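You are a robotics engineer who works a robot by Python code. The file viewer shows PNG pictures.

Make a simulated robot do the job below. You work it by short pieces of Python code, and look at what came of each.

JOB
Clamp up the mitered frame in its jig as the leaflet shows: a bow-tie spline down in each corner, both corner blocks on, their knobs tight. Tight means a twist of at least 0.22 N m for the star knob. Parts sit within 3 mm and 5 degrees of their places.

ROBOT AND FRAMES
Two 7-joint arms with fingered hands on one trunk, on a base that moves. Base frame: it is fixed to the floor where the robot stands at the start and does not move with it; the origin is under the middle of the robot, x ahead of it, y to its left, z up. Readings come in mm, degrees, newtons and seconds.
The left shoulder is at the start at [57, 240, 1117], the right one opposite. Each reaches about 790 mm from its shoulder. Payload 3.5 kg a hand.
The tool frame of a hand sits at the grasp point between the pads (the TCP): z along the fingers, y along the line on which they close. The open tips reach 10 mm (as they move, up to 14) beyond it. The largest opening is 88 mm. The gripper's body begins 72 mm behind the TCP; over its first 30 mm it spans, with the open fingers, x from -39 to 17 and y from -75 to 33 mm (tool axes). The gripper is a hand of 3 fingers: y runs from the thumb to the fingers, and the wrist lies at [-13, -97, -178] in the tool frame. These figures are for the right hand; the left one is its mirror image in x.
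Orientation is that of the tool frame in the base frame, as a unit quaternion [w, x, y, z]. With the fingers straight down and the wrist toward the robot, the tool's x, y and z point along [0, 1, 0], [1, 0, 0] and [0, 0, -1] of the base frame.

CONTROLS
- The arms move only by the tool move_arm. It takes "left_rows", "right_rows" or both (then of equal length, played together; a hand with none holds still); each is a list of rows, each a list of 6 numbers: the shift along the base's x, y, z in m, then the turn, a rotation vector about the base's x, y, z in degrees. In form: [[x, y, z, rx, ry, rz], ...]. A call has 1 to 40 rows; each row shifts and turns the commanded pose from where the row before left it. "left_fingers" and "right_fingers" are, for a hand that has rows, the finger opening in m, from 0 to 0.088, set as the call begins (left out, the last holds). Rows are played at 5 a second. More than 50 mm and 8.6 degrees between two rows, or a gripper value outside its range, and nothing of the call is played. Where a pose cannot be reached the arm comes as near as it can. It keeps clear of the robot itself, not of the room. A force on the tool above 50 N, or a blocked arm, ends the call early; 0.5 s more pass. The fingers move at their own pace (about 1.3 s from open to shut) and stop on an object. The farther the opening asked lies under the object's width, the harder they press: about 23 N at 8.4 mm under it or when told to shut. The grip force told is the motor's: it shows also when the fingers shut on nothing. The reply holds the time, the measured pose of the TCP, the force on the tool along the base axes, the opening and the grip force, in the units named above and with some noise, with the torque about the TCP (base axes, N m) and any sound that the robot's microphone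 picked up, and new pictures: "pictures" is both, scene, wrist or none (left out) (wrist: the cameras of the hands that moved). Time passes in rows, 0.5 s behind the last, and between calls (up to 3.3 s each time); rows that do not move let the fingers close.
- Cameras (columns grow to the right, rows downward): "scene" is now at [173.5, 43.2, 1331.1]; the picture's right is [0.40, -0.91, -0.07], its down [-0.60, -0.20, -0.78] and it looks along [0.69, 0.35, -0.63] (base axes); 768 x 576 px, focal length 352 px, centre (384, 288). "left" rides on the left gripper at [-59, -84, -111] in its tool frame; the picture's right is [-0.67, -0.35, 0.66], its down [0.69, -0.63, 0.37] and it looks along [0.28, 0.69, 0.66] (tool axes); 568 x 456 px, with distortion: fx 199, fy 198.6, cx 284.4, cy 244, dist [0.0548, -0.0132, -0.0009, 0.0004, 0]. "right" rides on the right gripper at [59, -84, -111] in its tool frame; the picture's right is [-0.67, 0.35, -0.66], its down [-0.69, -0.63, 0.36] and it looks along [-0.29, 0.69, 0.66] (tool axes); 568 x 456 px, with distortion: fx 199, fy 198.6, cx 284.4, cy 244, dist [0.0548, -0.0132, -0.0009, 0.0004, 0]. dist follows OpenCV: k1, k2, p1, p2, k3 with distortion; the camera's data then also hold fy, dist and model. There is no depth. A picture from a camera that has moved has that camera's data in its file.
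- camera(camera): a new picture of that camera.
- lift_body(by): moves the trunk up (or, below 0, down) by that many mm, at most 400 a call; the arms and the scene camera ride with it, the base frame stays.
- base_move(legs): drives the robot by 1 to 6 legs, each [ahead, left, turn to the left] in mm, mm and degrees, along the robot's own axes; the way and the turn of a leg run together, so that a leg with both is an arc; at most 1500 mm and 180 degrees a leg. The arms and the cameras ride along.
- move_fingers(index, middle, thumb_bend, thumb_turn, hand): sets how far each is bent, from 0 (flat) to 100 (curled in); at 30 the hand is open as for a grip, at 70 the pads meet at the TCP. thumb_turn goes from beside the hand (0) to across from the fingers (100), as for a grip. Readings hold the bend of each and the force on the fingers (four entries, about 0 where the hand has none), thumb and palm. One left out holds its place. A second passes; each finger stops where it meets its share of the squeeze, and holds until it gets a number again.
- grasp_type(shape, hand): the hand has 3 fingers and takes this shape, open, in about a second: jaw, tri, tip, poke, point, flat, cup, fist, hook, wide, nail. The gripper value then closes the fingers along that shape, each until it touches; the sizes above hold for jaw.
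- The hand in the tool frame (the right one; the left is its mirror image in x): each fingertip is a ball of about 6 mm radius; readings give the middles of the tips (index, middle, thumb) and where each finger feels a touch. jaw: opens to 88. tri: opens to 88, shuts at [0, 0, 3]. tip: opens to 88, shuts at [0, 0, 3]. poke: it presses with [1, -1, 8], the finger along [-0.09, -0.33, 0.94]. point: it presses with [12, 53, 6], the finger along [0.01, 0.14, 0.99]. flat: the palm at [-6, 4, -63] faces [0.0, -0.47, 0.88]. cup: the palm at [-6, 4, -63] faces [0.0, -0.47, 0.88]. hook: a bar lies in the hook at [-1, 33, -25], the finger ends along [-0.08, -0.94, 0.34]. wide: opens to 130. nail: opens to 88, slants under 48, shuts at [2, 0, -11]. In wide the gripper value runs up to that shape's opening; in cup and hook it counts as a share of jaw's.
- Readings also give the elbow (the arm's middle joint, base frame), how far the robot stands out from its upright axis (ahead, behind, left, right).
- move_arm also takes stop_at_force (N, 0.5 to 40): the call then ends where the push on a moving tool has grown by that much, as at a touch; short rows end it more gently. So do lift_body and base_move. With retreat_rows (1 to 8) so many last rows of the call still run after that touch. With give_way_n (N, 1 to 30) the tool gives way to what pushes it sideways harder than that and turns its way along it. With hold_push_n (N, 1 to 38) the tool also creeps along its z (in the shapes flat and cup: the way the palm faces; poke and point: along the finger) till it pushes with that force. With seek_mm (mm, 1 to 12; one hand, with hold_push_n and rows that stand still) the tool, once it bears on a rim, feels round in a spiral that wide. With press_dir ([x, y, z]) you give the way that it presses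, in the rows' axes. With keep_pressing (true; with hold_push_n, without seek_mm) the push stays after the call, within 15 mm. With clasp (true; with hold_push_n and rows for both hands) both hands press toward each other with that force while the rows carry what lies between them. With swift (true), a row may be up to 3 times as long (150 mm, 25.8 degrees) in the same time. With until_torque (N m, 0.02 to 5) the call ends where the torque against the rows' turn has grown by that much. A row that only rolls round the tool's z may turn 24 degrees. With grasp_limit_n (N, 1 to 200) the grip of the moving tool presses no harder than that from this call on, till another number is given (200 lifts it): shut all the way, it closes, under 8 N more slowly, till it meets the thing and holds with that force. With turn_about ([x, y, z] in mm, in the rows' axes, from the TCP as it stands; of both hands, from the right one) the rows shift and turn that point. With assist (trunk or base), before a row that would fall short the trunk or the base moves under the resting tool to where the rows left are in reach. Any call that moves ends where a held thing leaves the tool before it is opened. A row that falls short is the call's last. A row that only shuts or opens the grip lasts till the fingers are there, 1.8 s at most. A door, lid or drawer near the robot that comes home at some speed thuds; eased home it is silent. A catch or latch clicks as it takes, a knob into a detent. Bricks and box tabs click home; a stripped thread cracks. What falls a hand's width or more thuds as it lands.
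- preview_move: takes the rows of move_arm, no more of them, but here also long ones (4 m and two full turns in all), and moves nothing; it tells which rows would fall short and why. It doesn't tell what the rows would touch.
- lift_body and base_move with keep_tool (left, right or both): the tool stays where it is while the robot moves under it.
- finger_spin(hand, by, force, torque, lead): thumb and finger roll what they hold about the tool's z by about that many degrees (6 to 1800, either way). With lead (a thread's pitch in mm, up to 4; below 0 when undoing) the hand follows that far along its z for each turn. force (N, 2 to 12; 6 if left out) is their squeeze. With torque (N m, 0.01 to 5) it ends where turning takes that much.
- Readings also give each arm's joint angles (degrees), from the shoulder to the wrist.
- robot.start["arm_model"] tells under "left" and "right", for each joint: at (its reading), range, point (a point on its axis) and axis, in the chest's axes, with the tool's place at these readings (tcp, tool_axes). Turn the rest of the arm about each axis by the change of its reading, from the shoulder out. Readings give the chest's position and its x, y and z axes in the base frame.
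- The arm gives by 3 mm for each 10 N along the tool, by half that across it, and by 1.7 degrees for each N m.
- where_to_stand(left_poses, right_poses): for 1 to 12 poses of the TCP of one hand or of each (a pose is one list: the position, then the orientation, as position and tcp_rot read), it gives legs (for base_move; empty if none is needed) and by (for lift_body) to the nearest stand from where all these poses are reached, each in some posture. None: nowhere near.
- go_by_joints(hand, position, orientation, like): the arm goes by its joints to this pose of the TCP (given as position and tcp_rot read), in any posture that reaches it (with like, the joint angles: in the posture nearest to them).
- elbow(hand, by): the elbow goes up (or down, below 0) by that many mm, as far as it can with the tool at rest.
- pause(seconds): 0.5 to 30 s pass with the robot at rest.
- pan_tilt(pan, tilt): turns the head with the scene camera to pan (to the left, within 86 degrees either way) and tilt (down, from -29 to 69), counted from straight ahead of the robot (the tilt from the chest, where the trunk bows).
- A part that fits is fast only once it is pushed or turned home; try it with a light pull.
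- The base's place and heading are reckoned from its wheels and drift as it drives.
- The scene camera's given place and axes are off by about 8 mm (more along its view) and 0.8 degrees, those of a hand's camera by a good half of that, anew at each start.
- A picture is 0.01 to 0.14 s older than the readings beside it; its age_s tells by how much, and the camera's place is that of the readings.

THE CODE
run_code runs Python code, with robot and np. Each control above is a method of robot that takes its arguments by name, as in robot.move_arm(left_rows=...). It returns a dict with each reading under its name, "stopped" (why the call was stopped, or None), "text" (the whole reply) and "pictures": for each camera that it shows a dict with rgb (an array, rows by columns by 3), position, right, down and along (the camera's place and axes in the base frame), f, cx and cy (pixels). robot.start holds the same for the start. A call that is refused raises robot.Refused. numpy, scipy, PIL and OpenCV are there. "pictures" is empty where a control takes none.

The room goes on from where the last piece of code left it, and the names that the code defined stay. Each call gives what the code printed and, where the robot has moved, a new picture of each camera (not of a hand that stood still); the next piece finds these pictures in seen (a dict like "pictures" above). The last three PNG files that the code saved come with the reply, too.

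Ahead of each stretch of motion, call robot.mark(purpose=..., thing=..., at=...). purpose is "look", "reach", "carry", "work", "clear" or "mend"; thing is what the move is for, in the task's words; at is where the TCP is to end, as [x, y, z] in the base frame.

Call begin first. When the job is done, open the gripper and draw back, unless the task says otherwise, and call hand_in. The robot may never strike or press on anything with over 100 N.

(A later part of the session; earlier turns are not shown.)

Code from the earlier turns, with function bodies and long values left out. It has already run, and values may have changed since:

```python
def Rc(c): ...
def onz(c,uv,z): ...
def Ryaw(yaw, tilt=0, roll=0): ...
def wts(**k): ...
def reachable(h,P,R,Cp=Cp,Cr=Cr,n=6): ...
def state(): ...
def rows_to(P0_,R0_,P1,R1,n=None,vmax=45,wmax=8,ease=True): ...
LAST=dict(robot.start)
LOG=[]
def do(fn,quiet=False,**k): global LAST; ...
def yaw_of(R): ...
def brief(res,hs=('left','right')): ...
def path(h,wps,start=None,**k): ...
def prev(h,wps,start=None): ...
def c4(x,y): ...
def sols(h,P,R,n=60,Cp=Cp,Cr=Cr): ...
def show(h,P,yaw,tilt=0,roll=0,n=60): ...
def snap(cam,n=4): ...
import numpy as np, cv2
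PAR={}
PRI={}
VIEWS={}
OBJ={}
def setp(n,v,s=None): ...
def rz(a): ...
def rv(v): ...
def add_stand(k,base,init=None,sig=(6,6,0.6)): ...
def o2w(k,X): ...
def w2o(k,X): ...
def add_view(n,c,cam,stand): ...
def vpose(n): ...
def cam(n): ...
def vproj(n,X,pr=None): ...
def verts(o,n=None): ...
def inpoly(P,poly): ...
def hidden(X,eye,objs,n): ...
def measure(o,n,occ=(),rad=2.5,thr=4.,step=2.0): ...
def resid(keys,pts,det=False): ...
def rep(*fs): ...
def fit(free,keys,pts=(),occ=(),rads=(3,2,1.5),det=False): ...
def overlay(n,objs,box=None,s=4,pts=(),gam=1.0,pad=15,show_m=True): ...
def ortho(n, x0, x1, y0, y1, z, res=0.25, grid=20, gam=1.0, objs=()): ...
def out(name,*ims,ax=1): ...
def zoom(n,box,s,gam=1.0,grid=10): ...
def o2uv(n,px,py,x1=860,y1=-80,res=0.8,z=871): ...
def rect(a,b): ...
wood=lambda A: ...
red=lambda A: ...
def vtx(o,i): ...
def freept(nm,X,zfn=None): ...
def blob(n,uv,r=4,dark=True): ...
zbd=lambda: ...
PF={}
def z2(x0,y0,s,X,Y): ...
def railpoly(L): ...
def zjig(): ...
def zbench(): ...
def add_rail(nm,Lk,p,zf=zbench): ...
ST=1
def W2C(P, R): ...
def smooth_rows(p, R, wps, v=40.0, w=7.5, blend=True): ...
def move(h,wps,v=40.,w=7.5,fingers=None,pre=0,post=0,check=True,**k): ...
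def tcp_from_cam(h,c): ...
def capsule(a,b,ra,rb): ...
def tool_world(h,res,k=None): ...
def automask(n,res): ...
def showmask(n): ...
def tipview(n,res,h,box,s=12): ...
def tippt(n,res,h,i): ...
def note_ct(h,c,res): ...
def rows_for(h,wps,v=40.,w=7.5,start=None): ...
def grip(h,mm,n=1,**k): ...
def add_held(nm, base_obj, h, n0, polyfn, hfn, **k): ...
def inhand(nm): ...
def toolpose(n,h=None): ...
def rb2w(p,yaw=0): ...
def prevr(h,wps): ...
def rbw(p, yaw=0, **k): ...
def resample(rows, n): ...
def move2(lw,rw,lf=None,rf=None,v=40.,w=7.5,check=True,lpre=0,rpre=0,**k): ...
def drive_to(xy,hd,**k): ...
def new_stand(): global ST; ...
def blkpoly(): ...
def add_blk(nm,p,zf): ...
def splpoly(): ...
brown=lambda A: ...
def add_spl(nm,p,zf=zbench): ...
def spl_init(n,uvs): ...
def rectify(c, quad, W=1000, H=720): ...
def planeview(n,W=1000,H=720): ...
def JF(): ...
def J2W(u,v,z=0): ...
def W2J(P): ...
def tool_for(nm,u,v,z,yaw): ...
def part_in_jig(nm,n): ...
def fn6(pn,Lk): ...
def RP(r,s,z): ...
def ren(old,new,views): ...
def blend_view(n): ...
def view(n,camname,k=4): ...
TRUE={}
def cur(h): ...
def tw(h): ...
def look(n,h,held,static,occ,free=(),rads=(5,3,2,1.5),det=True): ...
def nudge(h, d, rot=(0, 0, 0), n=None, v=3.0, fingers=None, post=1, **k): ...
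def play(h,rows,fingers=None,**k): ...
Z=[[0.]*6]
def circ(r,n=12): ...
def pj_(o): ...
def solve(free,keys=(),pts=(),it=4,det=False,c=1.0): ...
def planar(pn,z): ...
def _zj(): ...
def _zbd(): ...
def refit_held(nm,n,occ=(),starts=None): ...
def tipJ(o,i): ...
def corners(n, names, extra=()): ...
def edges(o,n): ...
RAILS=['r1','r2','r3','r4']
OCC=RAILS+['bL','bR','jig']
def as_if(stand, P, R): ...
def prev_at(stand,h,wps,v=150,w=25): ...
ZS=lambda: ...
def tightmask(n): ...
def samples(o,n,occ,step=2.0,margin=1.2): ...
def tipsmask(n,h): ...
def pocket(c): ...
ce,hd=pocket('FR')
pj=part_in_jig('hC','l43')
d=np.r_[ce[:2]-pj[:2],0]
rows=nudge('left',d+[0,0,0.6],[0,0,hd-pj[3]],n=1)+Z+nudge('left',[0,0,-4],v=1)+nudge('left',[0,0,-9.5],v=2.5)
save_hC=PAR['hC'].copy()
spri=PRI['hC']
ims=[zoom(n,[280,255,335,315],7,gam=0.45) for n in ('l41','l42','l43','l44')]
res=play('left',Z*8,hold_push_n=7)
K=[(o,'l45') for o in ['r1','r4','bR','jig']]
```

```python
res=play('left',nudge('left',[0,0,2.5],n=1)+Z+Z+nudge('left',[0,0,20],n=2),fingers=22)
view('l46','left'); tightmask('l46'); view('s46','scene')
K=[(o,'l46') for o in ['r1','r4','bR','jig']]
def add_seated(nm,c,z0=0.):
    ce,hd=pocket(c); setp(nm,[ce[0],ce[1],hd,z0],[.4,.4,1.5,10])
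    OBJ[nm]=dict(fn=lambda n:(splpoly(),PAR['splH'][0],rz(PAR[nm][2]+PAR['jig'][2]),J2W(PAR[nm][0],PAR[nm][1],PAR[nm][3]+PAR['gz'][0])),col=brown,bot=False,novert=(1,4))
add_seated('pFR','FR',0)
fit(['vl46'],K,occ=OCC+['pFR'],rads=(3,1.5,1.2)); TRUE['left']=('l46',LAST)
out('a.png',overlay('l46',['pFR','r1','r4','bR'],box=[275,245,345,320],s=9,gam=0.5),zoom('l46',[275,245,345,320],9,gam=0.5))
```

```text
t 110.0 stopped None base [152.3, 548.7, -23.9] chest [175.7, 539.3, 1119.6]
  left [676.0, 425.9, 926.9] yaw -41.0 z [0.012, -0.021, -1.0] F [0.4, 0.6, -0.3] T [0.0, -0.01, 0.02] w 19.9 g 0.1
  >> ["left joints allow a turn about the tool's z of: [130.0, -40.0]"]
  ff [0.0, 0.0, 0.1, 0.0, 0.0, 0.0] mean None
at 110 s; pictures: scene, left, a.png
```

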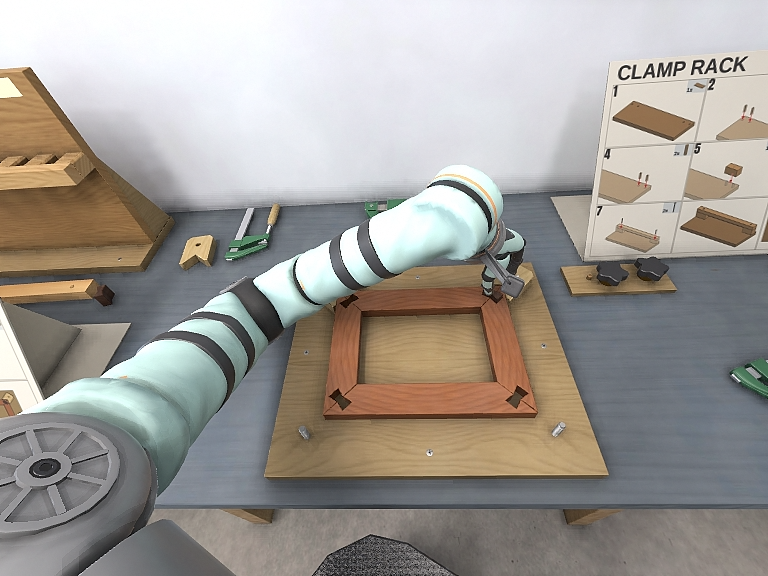

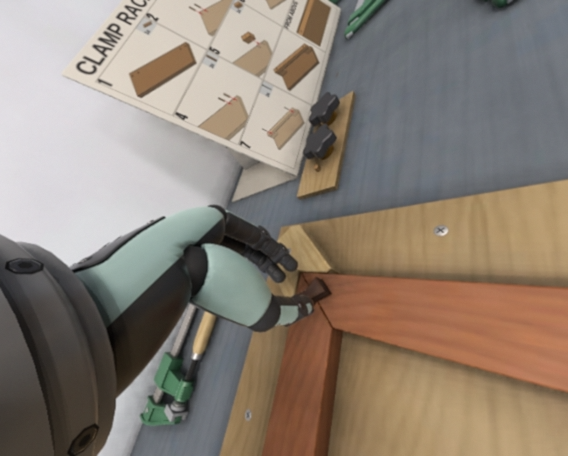

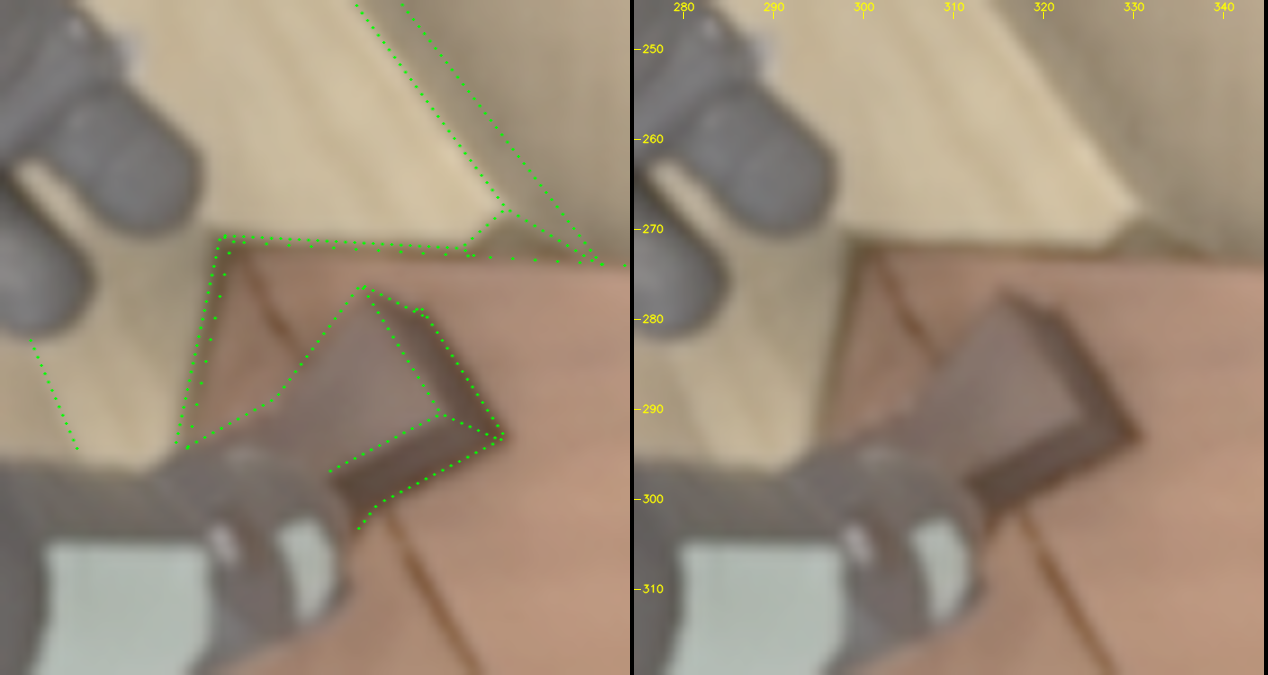

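```python
fit(['pFR'],[('pFR','l46')],occ=OCC,rads=(1.5,1.2),det=True); rep('pFR')
P,R=tw('left')
robot.mark(purpose="clear",thing="bow-tie spline (back right corner)",at=list(w2o(ST,rbw([400,300,1000])[0])))
res=move('left',[(P+[-5,10,45],R),rbw([400,300,1000],0)],v=42,fingers=28)
view('s47','scene'); view('l47','left'); view('r47','right')
OCC+=['pFR']
def frame_check(ns,extra=(),det=False):
    K=[(o,n) for n in ns for o in RAILS+['bL','bR','jig']+list(extra)]
    fit(['v'+n for n in ns]+RAILS+list(extra),K,occ=OCC,rads=(2,1.5,1.2),det=det); print([pj_(o) for o in RAILS]); corners(None,['r1','r2','r4','r3']); rep(*extra)
frame_check(['s47','l47','r47'],['pFR'])
out('a.png',zoom('s47',[310,265,550,430],5,grid=0))
x,y,a=PAR['sD']; D=np.array([x,y,ZS()-3]); rep('sD')
stand=(210,-215,22)
t=prev_at(stand,'right',[(D+[-30,0,70],Ryaw(a-90)),(D,Ryaw(a-90))]); print(t)
print('wall',[onz(cam('s5'),uv,zbench()) for uv in [(330,262),(400,257),(470,253)]],[onz(cam('r6'),uv,zbench()) for uv in [(200,20),(235,80)]])
```

```text
pFR l46 26 rms 0.36 med 0.12
pFR [80.11, -110.5, 45.19, -1.05] +- [0.38, 0.18, 0.93, 0.63]
t 112.0 stopped None base [152.3, 548.6, -23.9] chest [174.1, 540.1, 1120.7]
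  left [639.0, 661.1, 1000.8] yaw -24.1 z [0.006, 0.002, -1.0] F [-0.8, 0.4, -0.1] T [0.03, 0.05, 0.01] w 24.9 g 0.0
  >> ["left joints allow a turn about the tool's z of: [100.0, -50.0]"]
[[79.89, 0.03, -0.27], [0.23, 110.02, 90.32], [-80.8, -0.69, -180.24], [-0.82, -110.56, -89.65]]
FL {'shear': -0.13, 'gap': 0.41, 'ang': 0.59, 'c': [80.25, 110.21, 18.21]}
NL {'shear': -0.27, 'gap': 0.57, 'ang': -0.56, 'c': [-79.99, 109.41, 18.21]}
NR {'shear': 0.11, 'gap': 0.54, 'ang': 0.59, 'c': [-80.97, -110.83, 18.21]}
FR {'shear': -0.12, 'gap': 0.19, 'ang': -0.62, 'c': [79.21, -109.99, 18.21]}
pFR [79.51, -110.24, 44.92, -0.23] +- [0.21, 0.2, 0.83, 0.23]
sD [974.1, -347.93, 81.32] +- [0.75, 0.71, 0.88]
every row is in reach
wall [array([1015.7, -188.9,  857.7]), array([1033.9, -354.8,  857.7]), array([1048.8, -530.6,  857.7])] [array([1040.7, -296. ,  857.7]), array([1017.4, -391.8,  857.7])]
at 112 s; pictures: scene, left, a.png
```

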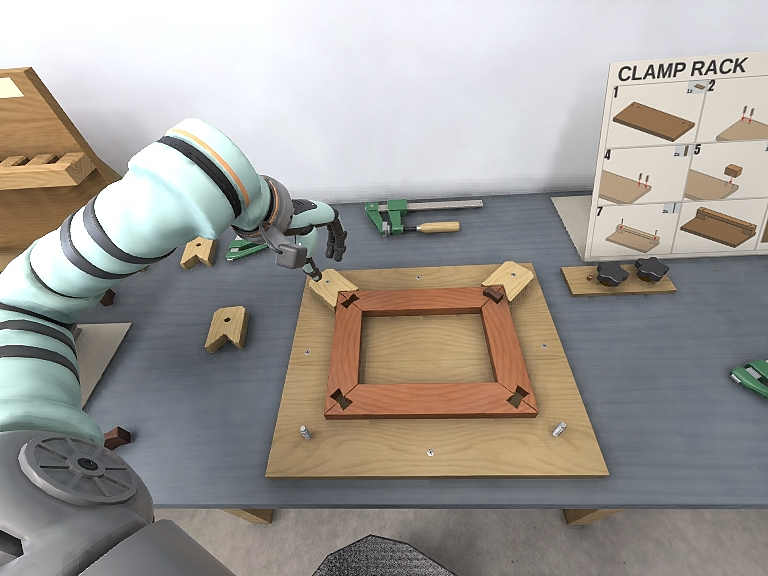

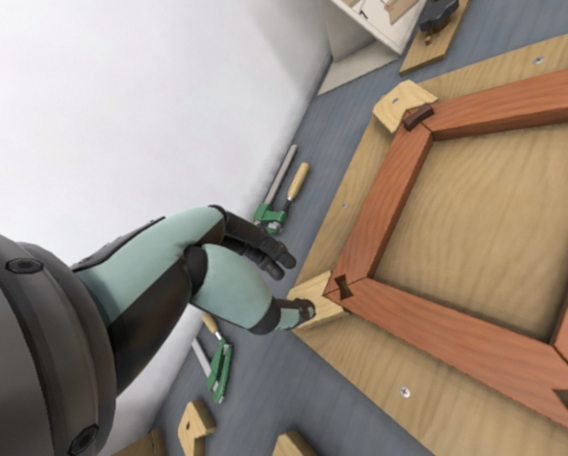

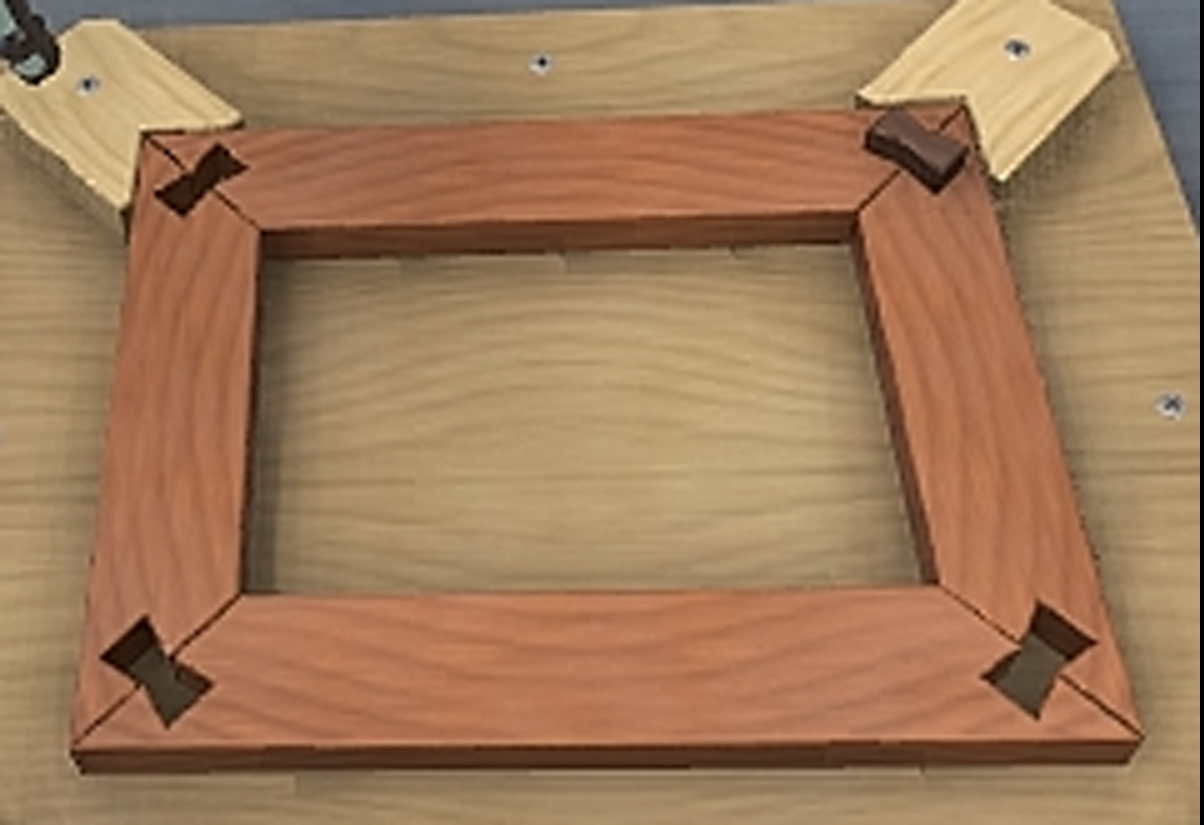

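```python
robot.mark(purpose="reach",thing="bow-tie spline",at=list(w2o(ST,D)))
drive_to(stand[:2],stand[2])
res=do('pan_tilt',quiet=True,pan=-18,tilt=33); print(res['head pan, tilt'])
view('s48','scene'); view('l48','left'); view('r48','right')
out('a.png',overlay('s48',['board','sD'],box=[0,0,768,576],s=1.5),overlay('r48',['board','sD'],box=[0,0,568,456],s=1.2))
```

```text
leg [  76.2 -779.8] 46.46431912320453
t 116.7 stopped None base [217.7, -212.4, 23.3] chest [241.8, -201.7, 1121.9]
  left [471.4, 220.0, 999.8] yaw 22.7 z [0.002, 0.006, -1.0] F [-0.3, 0.7, 0.2] T [0.0, 0.03, -0.03] w 24.9 g 0.2
  right [767.5, -302.7, 998.5] yaw 68.1 z [0.0, -0.008, -1.0] F [0.1, 0.9, 0.0] T [-0.01, 0.0, -0.02] w 53.5 g 0.0
  >> ['cut short: leg 1']
[-17.9, 33.1]
at 118 s; pictures: scene, right, left, a.png
```

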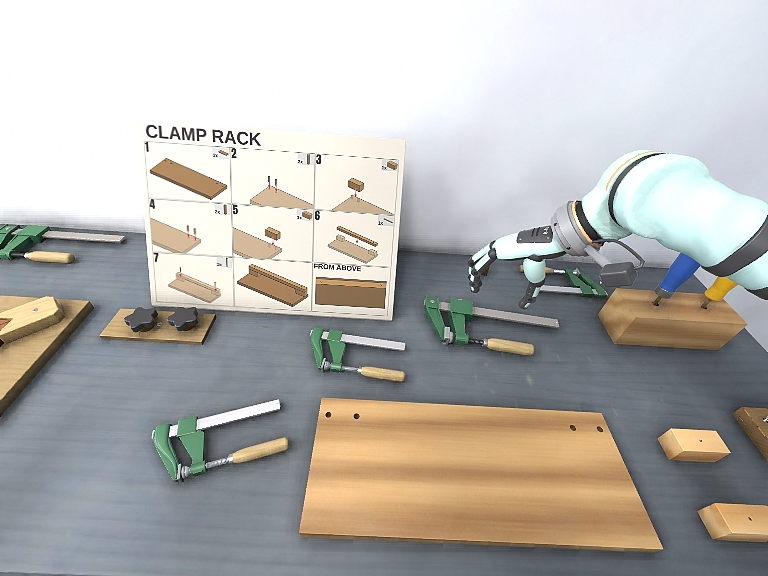

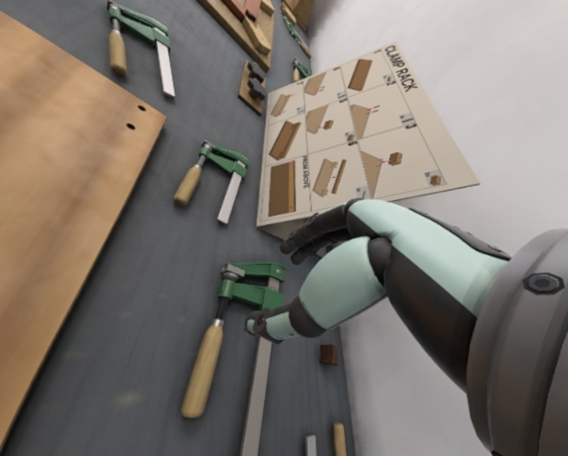

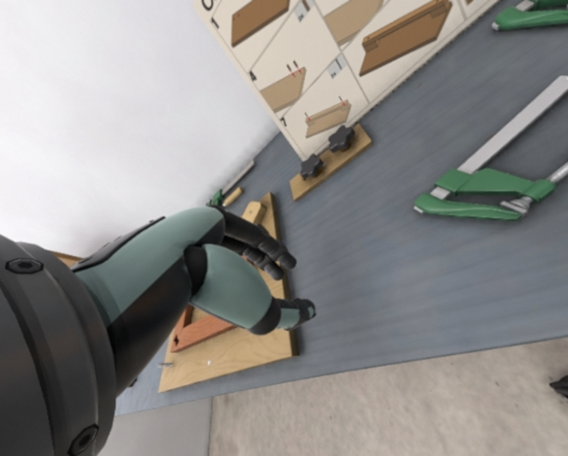

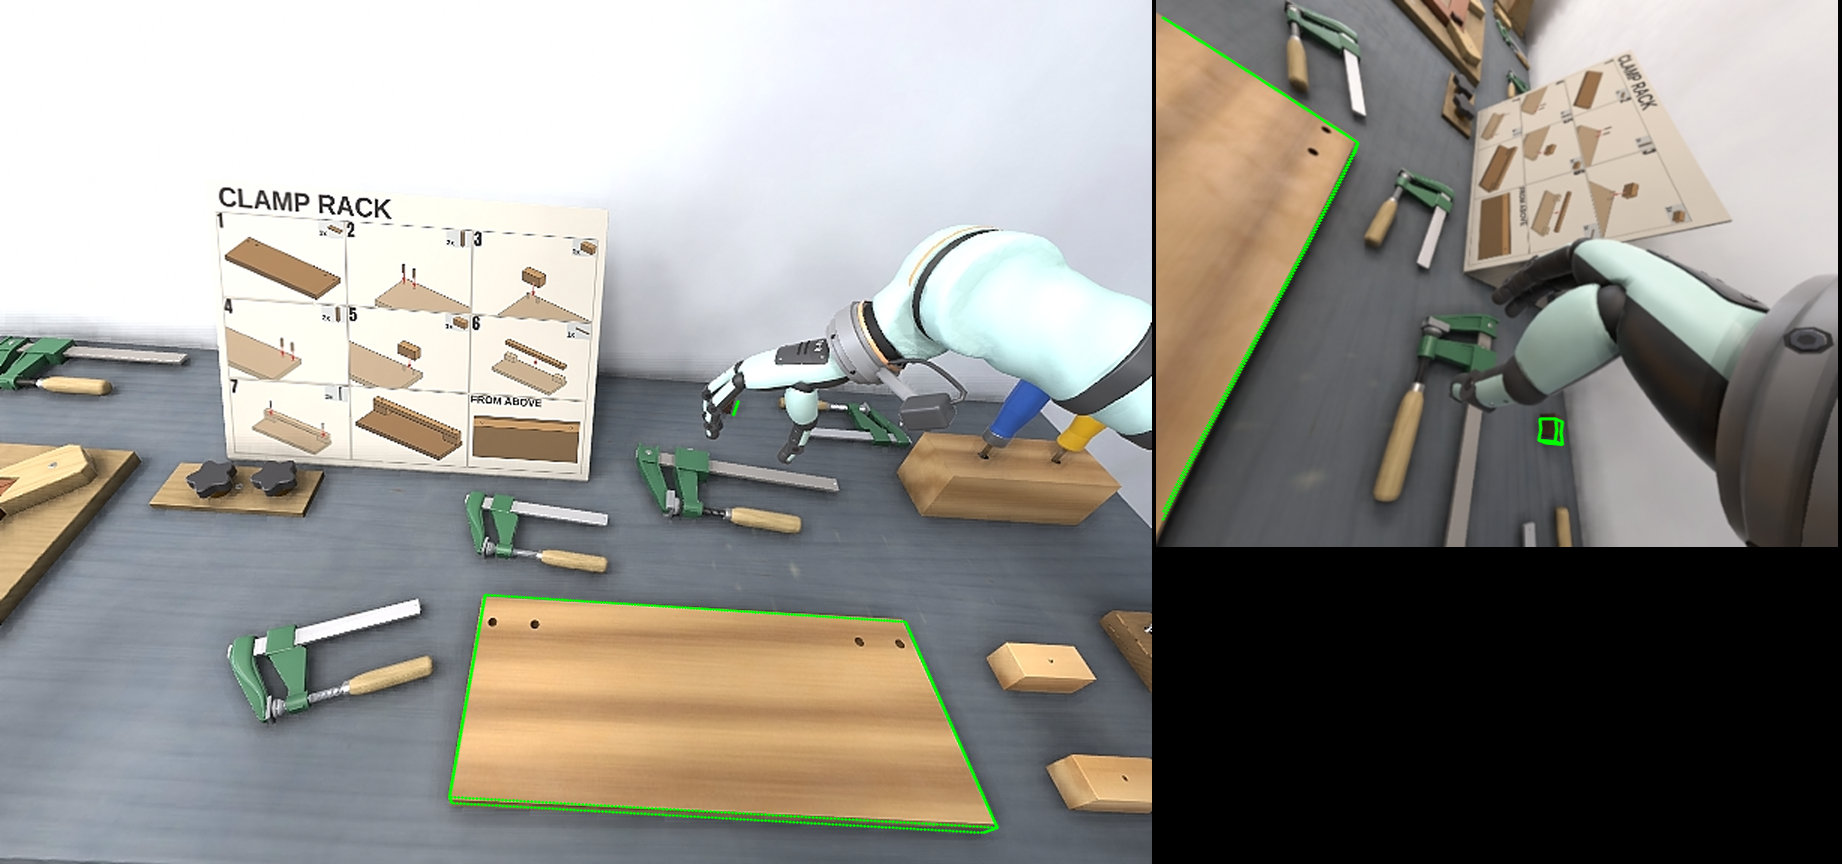

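```python
print([l for l in LOG[-2][2]['text'].split('\n') if not l.startswith(('left_','right_'))])
K=[('board','s48'),('board','r48'),('sD','r48'),('jig','s48'),('jig','l48'),('bR','s48')]
fit(['st4'],K,occ=OCC,rads=(3,2)); fit(['st4','vs48','vr48','vl48'],K,occ=OCC,rads=(1.5,),det=True); rep('st4','vr48'); TRUE['right']=('r48',LAST)
x,y,a=PAR['sD']; Rg=Ryaw(a-90); GD=np.array([x,y,ZS()-3])+Rg[:,0]*1.5+Rg[:,1]*1.0
res=move('right',[(GD+[-45,5,75],Ryaw(a-75)),(GD+[-3,0,32],Rg)],v=36,fingers=26)
print(res['right_fingertips'],res['right_joint angles'])
view('r49','right'); tightmask('r49'); view('s49','scene')
out('a.png',overlay('r49',['sD'],box=[200,220,320,340],s=6,gam=0.6),cv2.resize(showmask('r49')[220:340,200:320],None,fx=6,fy=6))
```

```text
['time: 116.7', 'trunk travel left (down, up): [-199.0, 255.0]', 'robot x, y, heading: [217.7, -212.4, 23.3]', 'stands out: [523.0, 250.0, 595.0, 594.0]', 'chest position: [241.8, -201.7, 1121.9]', 'chest axes: [[0.9067, 0.3841, -0.1744], [-0.3899, 0.9208, 0.0005], [0.1608, 0.0675, 0.9847]]', 'head pan, tilt: [28.0, 40.1]', 'cut short: leg 1']
   board s48 304 rms 0.23 med 0.12
   board r48 112 rms 0.19 med 0.04
   sD r48 37 rms 0.70 med 0.16
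   jig s48 72 rms 0.19 med 0.12
   jig l48 189 rms 0.60 med 0.15
   bR s48 107 rms 0.32 med 0.21
st4 [-7.31, -2.08, -1.13] +- [0.37, 0.4, 0.04]
vr48 [0.17, -0.17, -0.2, -0.09, 0.1, -0.03] +- [0.4, 0.42, 0.35, 0.06, 0.07, 0.04]
t 121.2 stopped None base [217.7, -212.3, 23.3] chest [242.0, -200.2, 1120.3]
  right [983.1, -330.9, 914.6] yaw -7.7 z [-0.003, 0.0, -1.0] F [0.0, -0.3, 0.0] T [-0.01, -0.02, 0.04] w 24.3 g 0.2
  >> ["right joints allow a turn about the tool's z of: [70.0, -80.0]"]
[[5.0, 17.8, 4.6], [-8.9, 18.4, 2.9], [-0.3, -18.5, 2.7]] [64.3, 61.8, -41.9, 74.5, 72.5, -88.2, 80.9]
at 121 s; pictures: scene, right, a.png
```

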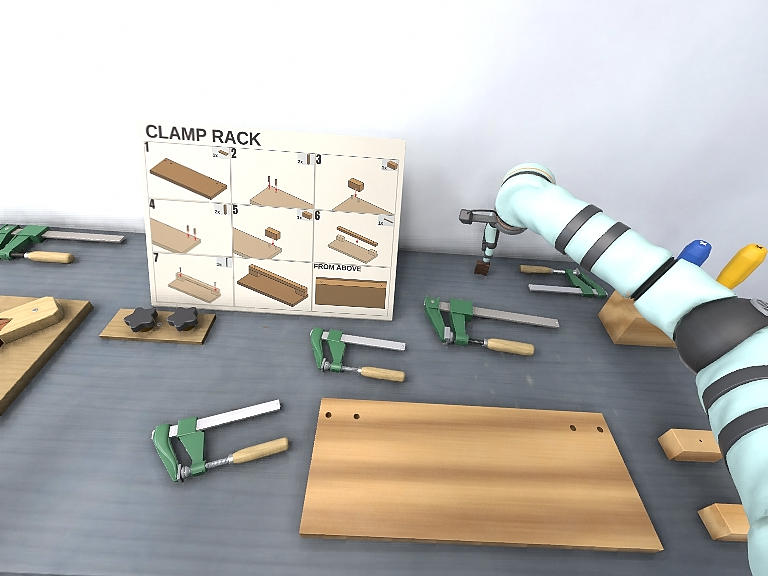

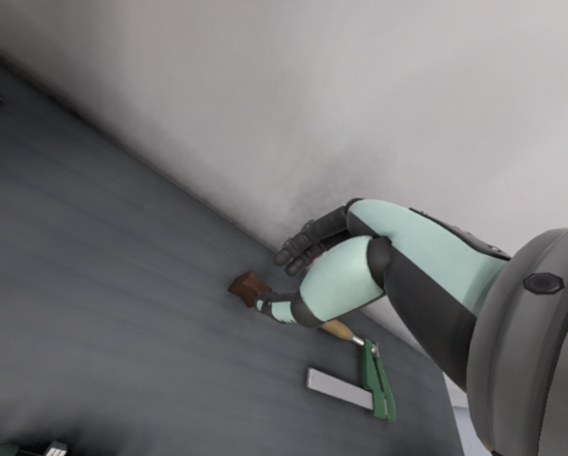

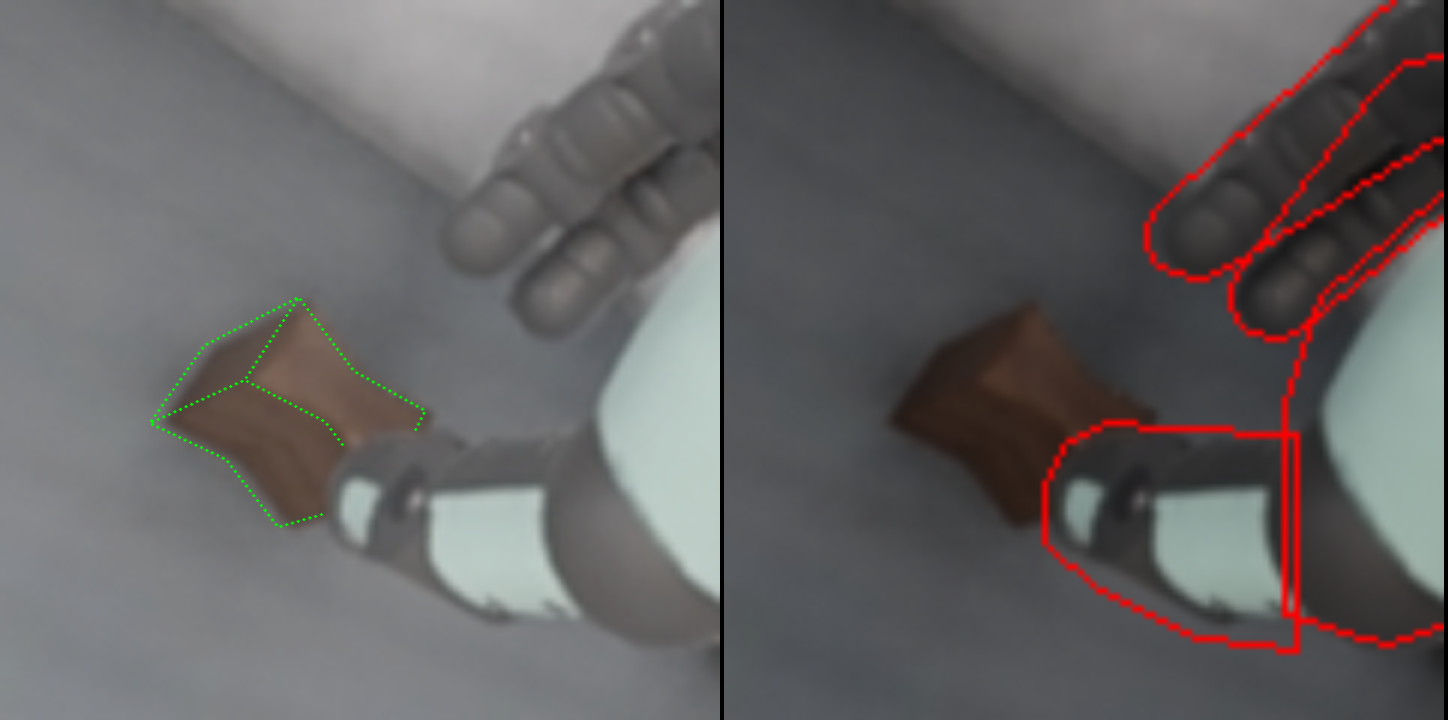

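```python
PRI['vr49']=(np.zeros(6),np.array([.7,.7,.7,.1,.1,.1]))
K=[('sD','r49'),('sD','s49'),('board','s49')]
fit(['vr49','vs49','sD'],K+[('sD','r48')],rads=(3,2,1.5),det=True); rep('vr49','sD'); TRUE['right']=('r49',LAST)
x,y,a=PAR['sD']; Rg=Ryaw(a-90); GD=np.array([x,y,ZS()-3])+Rg[:,0]*1.5+Rg[:,1]*0.8
res=move('right',[(GD+[0,0,18],Rg),(GD,Rg)],v=16)
res=grip('right',0,grasp_limit_n=7); print(res.get('right_touch'))
view('r50','right'); tightmask('r50'); rep('vr50'); print('tool by reading',toolpose('r50')[0]-GD)
# the move from the measured pose was short: trust it as much as the readings
P,R=toolpose('r50'); v=VIEWS['r50']; PAR['vr50'][:3]=v['R'].T@rz(-PAR['st4'][2])@(GD-P)*0.5
add_held('hD','sD','right','r50',splpoly,lambda:PAR['splH'][0],wbot=1.0); PRI['hD']=(np.zeros(6),np.array([2,3,.25,2,2,3]))
fit(['hD'],[('hD','r50')],rads=(3,2,1.5,1.2),det=True); rep('hD'); print(inhand('hD')[1]); TRUE['right']=('r50',LAST)
out('a.png',overlay('r50',['hD'],box=[225,235,315,325],s=8,gam=0.55),zoom('r50',[225,235,315,325],8,gam=0.55))
```

```text
sD r49 51 rms 0.43 med 0.15
   sD s49 17 rms 0.35 med 0.16
   board s49 304 rms 0.24 med 0.13
   sD r48 37 rms 0.40 med 0.17
vr49 [-1.22, -0.28, -0.14, 0.01, -0.08, 0.02] +- [0.37, 0.41, 0.64, 0.09, 0.09, 0.1]
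sD [974.03, -347.87, 80.45] +- [0.36, 0.21, 0.84]
t 122.2 stopped None base [217.7, -212.3, 23.3] chest [242.3, -200.0, 1120.3]
  right [986.1, -328.9, 883.2] yaw -8.3 z [0.006, -0.0, -1.0] F [-0.2, -0.1, -0.1] T [0.0, -0.01, 0.04] w 24.3 g 0.0
  >> ["right joints allow a turn about the tool's z of: [70.0, -80.0]"]
t 123.7 stopped None base [217.7, -212.3, 23.3] chest [242.3, -200.0, 1120.3]
  right [986.2, -330.0, 883.5] yaw -8.3 z [0.006, -0.0, -1.0] F [-0.3, -0.6, -0.6] T [0.03, -0.01, 0.02] w 5.8 g 7.2
  >> ["right joints allow a turn about the tool's z of: [70.0, -80.0]"]
  tips [[5.9, 7.1, 4.0], [-9.9, 9.7, 2.8], [-0.4, -10.8, 1.8]] [5.6, 2.0, 0.0, 0.0, 7.2, 0.0]
[[6.1, 4.1, 4.1], [-10.7, 4.9, 3.6], [0.7, -6.9, 3.1]]
vr50 [0.0, 0.0, 0.0, 0.0, 0.0, 0.0] +- 
tool by reading [ 0.7 -0.1  1. ]
   hD r50 49 rms 0.33 med 0.13
hD [-0.14, 0.03, 0.01, 1.38, -1.52, 3.3] +- [0.21, 0.3, 0.25, 0.73, 0.69, 1.03]
[-1.7 -1.3 24. ]
at 124 s; pictures: scene, right, a.png
```

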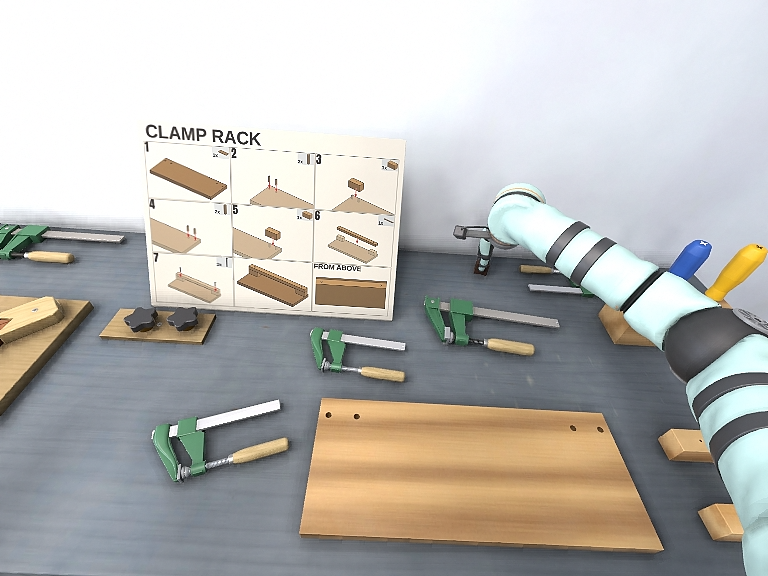

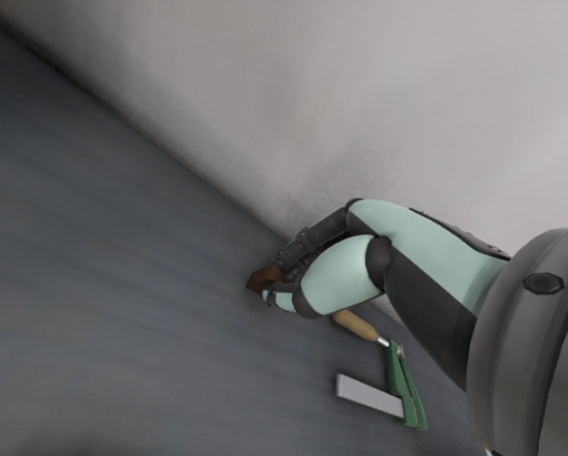

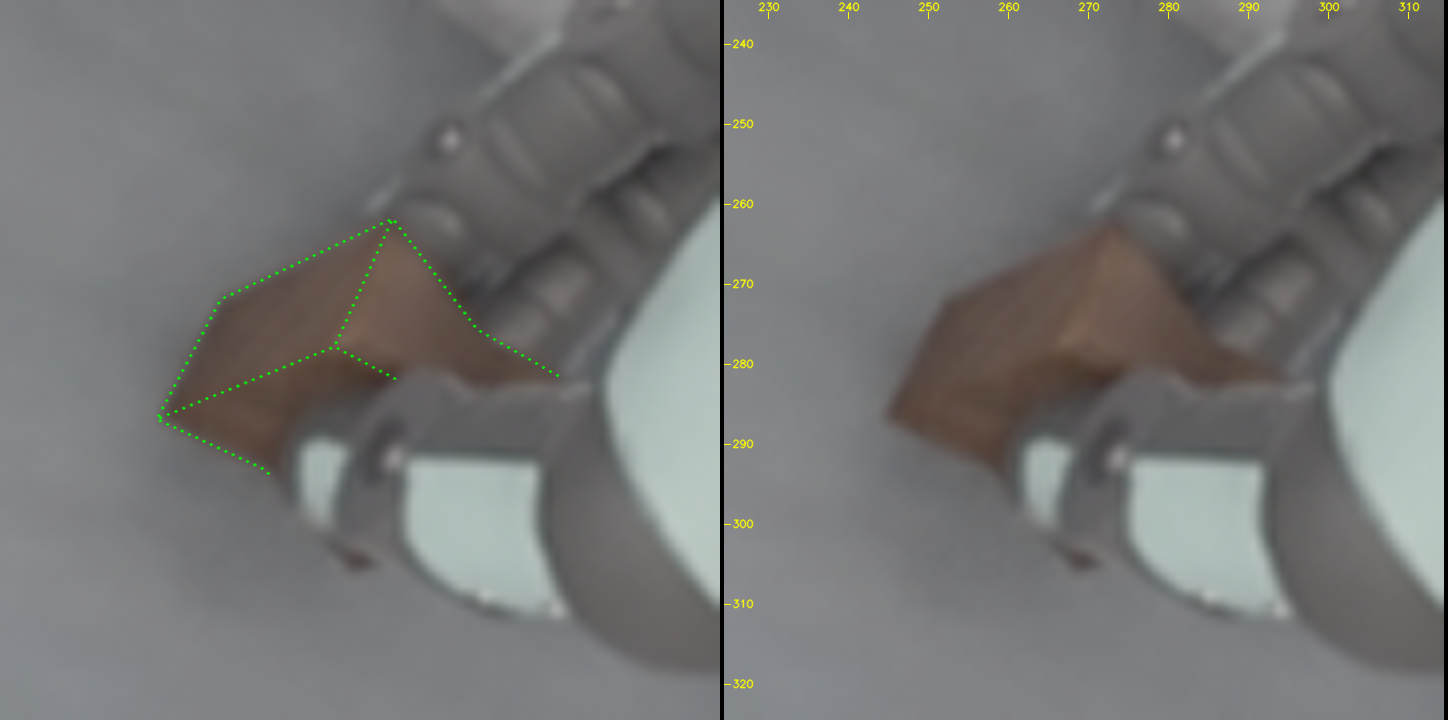

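```python
stand=(95,470,3.8)
x,y,a=PAR['sA']; A=np.array([x,y,ZS()-3])
print(prev_at(stand,'left',[(A+[0,-20,70],Ryaw(a+90)),(A,Ryaw(a+90)),(A+[0,0,60],Ryaw(a+90)),(J2W(-80,110,70),Ryaw(-41.2)),(J2W(-80,110,24),Ryaw(-41.2))]))
print(prev_at(stand,'right',[(J2W(-80,-110,100),Ryaw(48.8)),(J2W(-80,-110,24),Ryaw(48.8))]))
P,R=tw('right')
robot.mark(purpose="carry",thing="bow-tie spline (front right corner)",at=list(w2o(ST,J2W(-80,-110,30))))
res=move('right',[(P+[0,0,25],R),(P+[-15,0,65],R),(P+[-70,15,100],rz(10)@R),rbw([420,-130,990],45)],v=40)
print(res['right_finger forces'])
if res['stopped'] is None:
    drive_to(stand[:2],stand[2])
    res=do('pan_tilt',quiet=True,pan=3,tilt=38); print(res['head pan, tilt'])
    view('s51','scene'); view('l51','left'); view('r51','right'); tightmask('r51')
    out('a.png',overlay('s51',['jig','bR','bL'],box=[0,0,768,576],s=1.5),overlay('r51',['hD','jig'],box=[0,0,568,456],s=1.2))
```

```text
every row is in reach
every row is in reach
t 127.2 stopped None base [217.7, -212.3, 23.3] chest [241.7, -199.9, 1120.3]
  right [654.0, -166.0, 990.2] yaw 68.7 z [-0.003, -0.004, -1.0] F [0.8, -0.2, -0.7] T [0.0, 0.01, 0.02] w 5.8 g 7.4
  >> ["right joints allow a turn about the tool's z of: [130.0, -90.0]"]
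[5.1, 1.5, 0.1, 0.0, 6.5, 0.1]
leg [ 41.5 695.8] -18.374246268773426
t 131.2 stopped None base [90.8, 473.6, 5.5] chest [115.4, 476.6, 1121.4]
  left [460.1, 810.5, 1000.4] yaw 5.3 z [-0.0, 0.006, -1.0] F [-1.1, -0.2, 0.0] T [0.0, -0.01, 0.02] w 24.9 g 0.0
  right [519.0, 387.7, 991.3] yaw 51.0 z [-0.004, -0.001, -1.0] F [1.1, -0.6, 0.4] T [0.02, 0.0, 0.01] w 5.8 g 6.9
[2.9, 38.0]
at 132 s; pictures: scene, right, left, a.png
```

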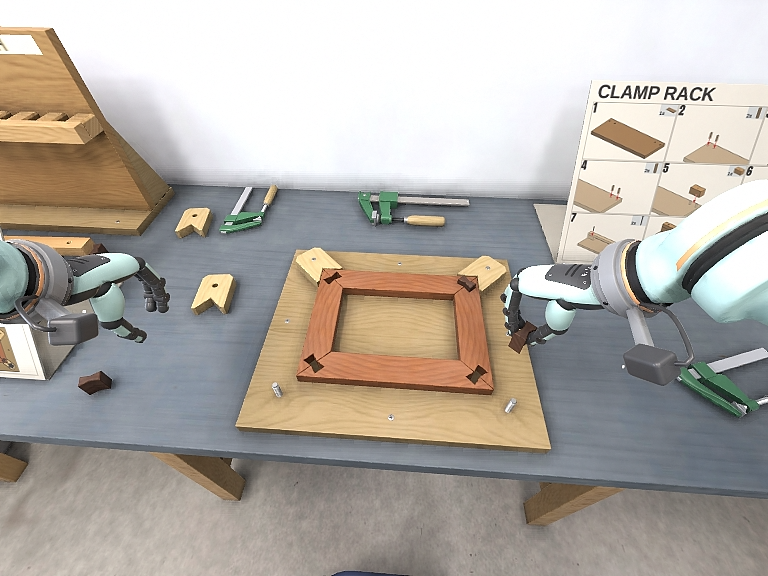

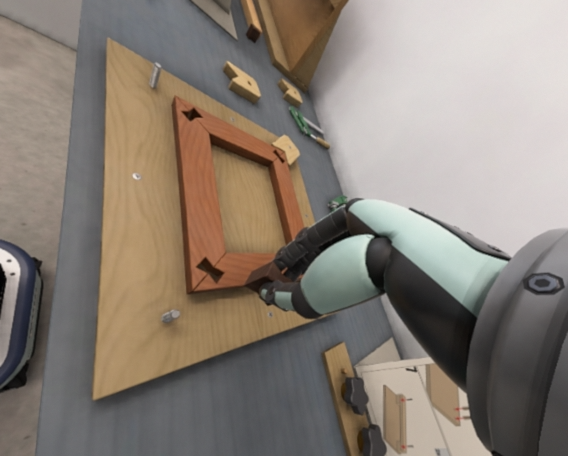

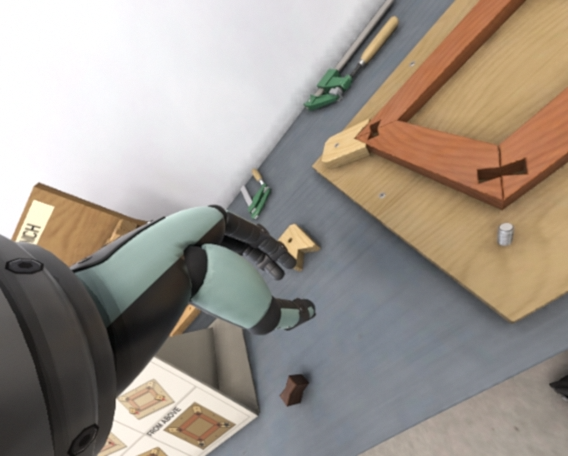

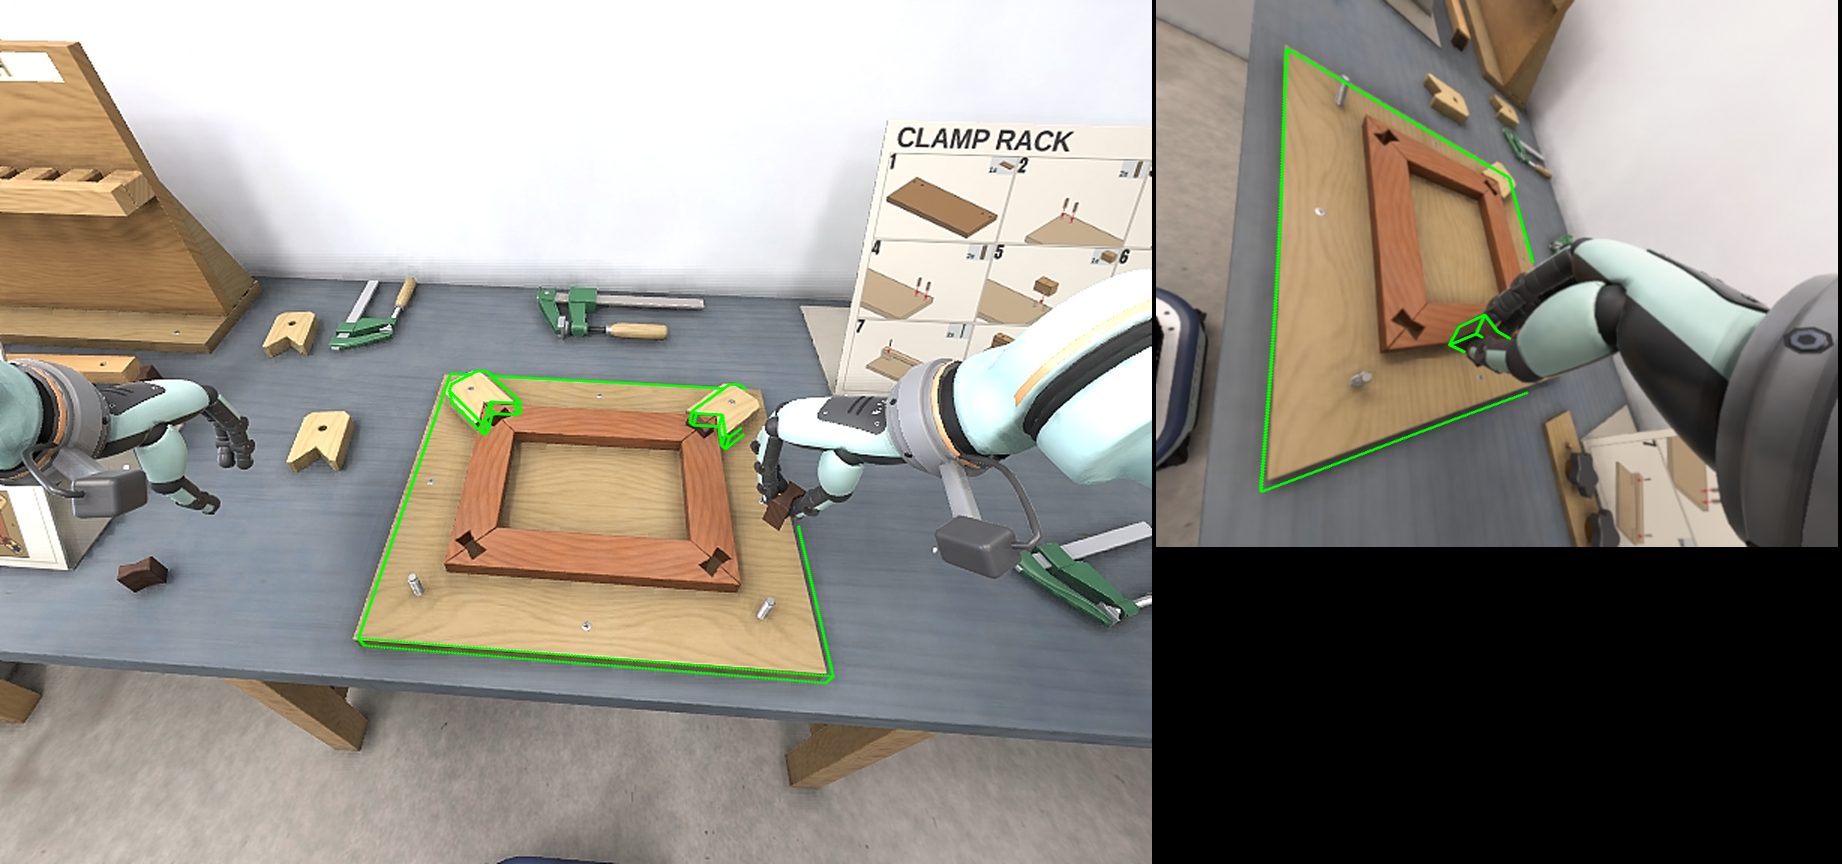

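```python
pj=[(PF['jNL'],'s51',np.array([235.5,425.5]),1,'a'),(PF['jNR'],'s51',np.array([550.5,448]),1,'a'),(PF['jFL'],'s51',np.array([296,249.5]),1,'a'),(PF['jNR'],'r51',np.array([92.5,400.5]),1,'a'),(PF['jNL'],'r51',np.array([107.5,36.5]),1,'a')]
solve(['st5'],(),pj,it=3,c=3,det=True)
ns=['s51','l51','r51']; K=[(o,n) for n in ns for o in RAILS+['bL','bR','jig']]
fit(['st5'],K,occ=OCC+['hD'] if False else OCC,rads=(2.5,1.5)); rep('st5')
frame_check(ns,['pFR']); rep(*['v'+n for n in ns]); TRUE['right']=('r51',LAST); TRUE['left']=('l51',LAST)
VIEWS['s51']['mate']={'right':'r51'}; tipsmask('s51','right')
PRI['hD']=(PAR['hD'].copy(),np.array([.5,.5,.3,1.5,1.5,2]))
fit(['hD'],[('hD','r51'),('hD','s51')],rads=(2,1.5,1.2),det=True); rep('hD')
out('a.png',overlay('r51',['hD'],box=[225,235,315,325],s=7,gam=0.55),overlay('s51',['hD'],box=[495,310,550,365],s=11.5,gam=0.55))
out('b.png',planeview('l51',1400,1000)[400:,700:])
```

```text
pt a s51 [-0.7  0.3]
   pt a s51 [0.5 0.2]
   pt a s51 [ 0.  -0.7]
   pt a r51 [ 0.  -0.1]
   pt a r51 [-0.1  0.7]
st5 [5.83, -1.62, -1.61] +- [0.03, 0.09, 0.01]
[[79.72, -0.13, -0.22], [0.12, 109.88, 90.24], [-80.56, -1.06, -180.36], [-1.09, -110.47, -89.72]]
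FL {'shear': -0.18, 'gap': 0.25, 'ang': 0.46, 'c': [80.06, 110.01, 18.21]}
NL {'shear': 0.4, 'gap': 0.41, 'ang': -0.6, 'c': [-79.8, 109.22, 18.21]}
NR {'shear': 0.3, 'gap': -0.03, 'ang': 0.65, 'c': [-81.1, -110.93, 18.21]}
FR {'shear': -0.36, 'gap': 0.21, 'ang': -0.5, 'c': [79.04, -110.07, 18.21]}
pFR [80.14, -110.42, 45.28, -0.94] +- [0.39, 0.29, 1.3, 0.66]
vs51 [0.06, -0.11, 0.09, 0.01, -0.02, -0.03] +- [0.31, 0.26, 0.15, 0.03, 0.03, 0.02]
vl51 [0.25, 0.3, -0.17, 0.12, -0.04, 0.03] +- [0.29, 0.24, 0.2, 0.04, 0.06, 0.04]
vr51 [-0.58, -0.33, -0.09, -0.06, 0.13, 0.01] +- [0.21, 0.25, 0.11, 0.04, 0.04, 0.03]
   hD r51 54 rms 0.28 med 0.12
   hD s51 26 rms 0.63 med 0.43
hD [0.92, 0.26, 0.24, 1.33, -0.27, 0.96] +- [0.17, 0.22, 0.23, 0.56, 0.5, 0.57]
at 132 s; pictures: a.png, b.png
```

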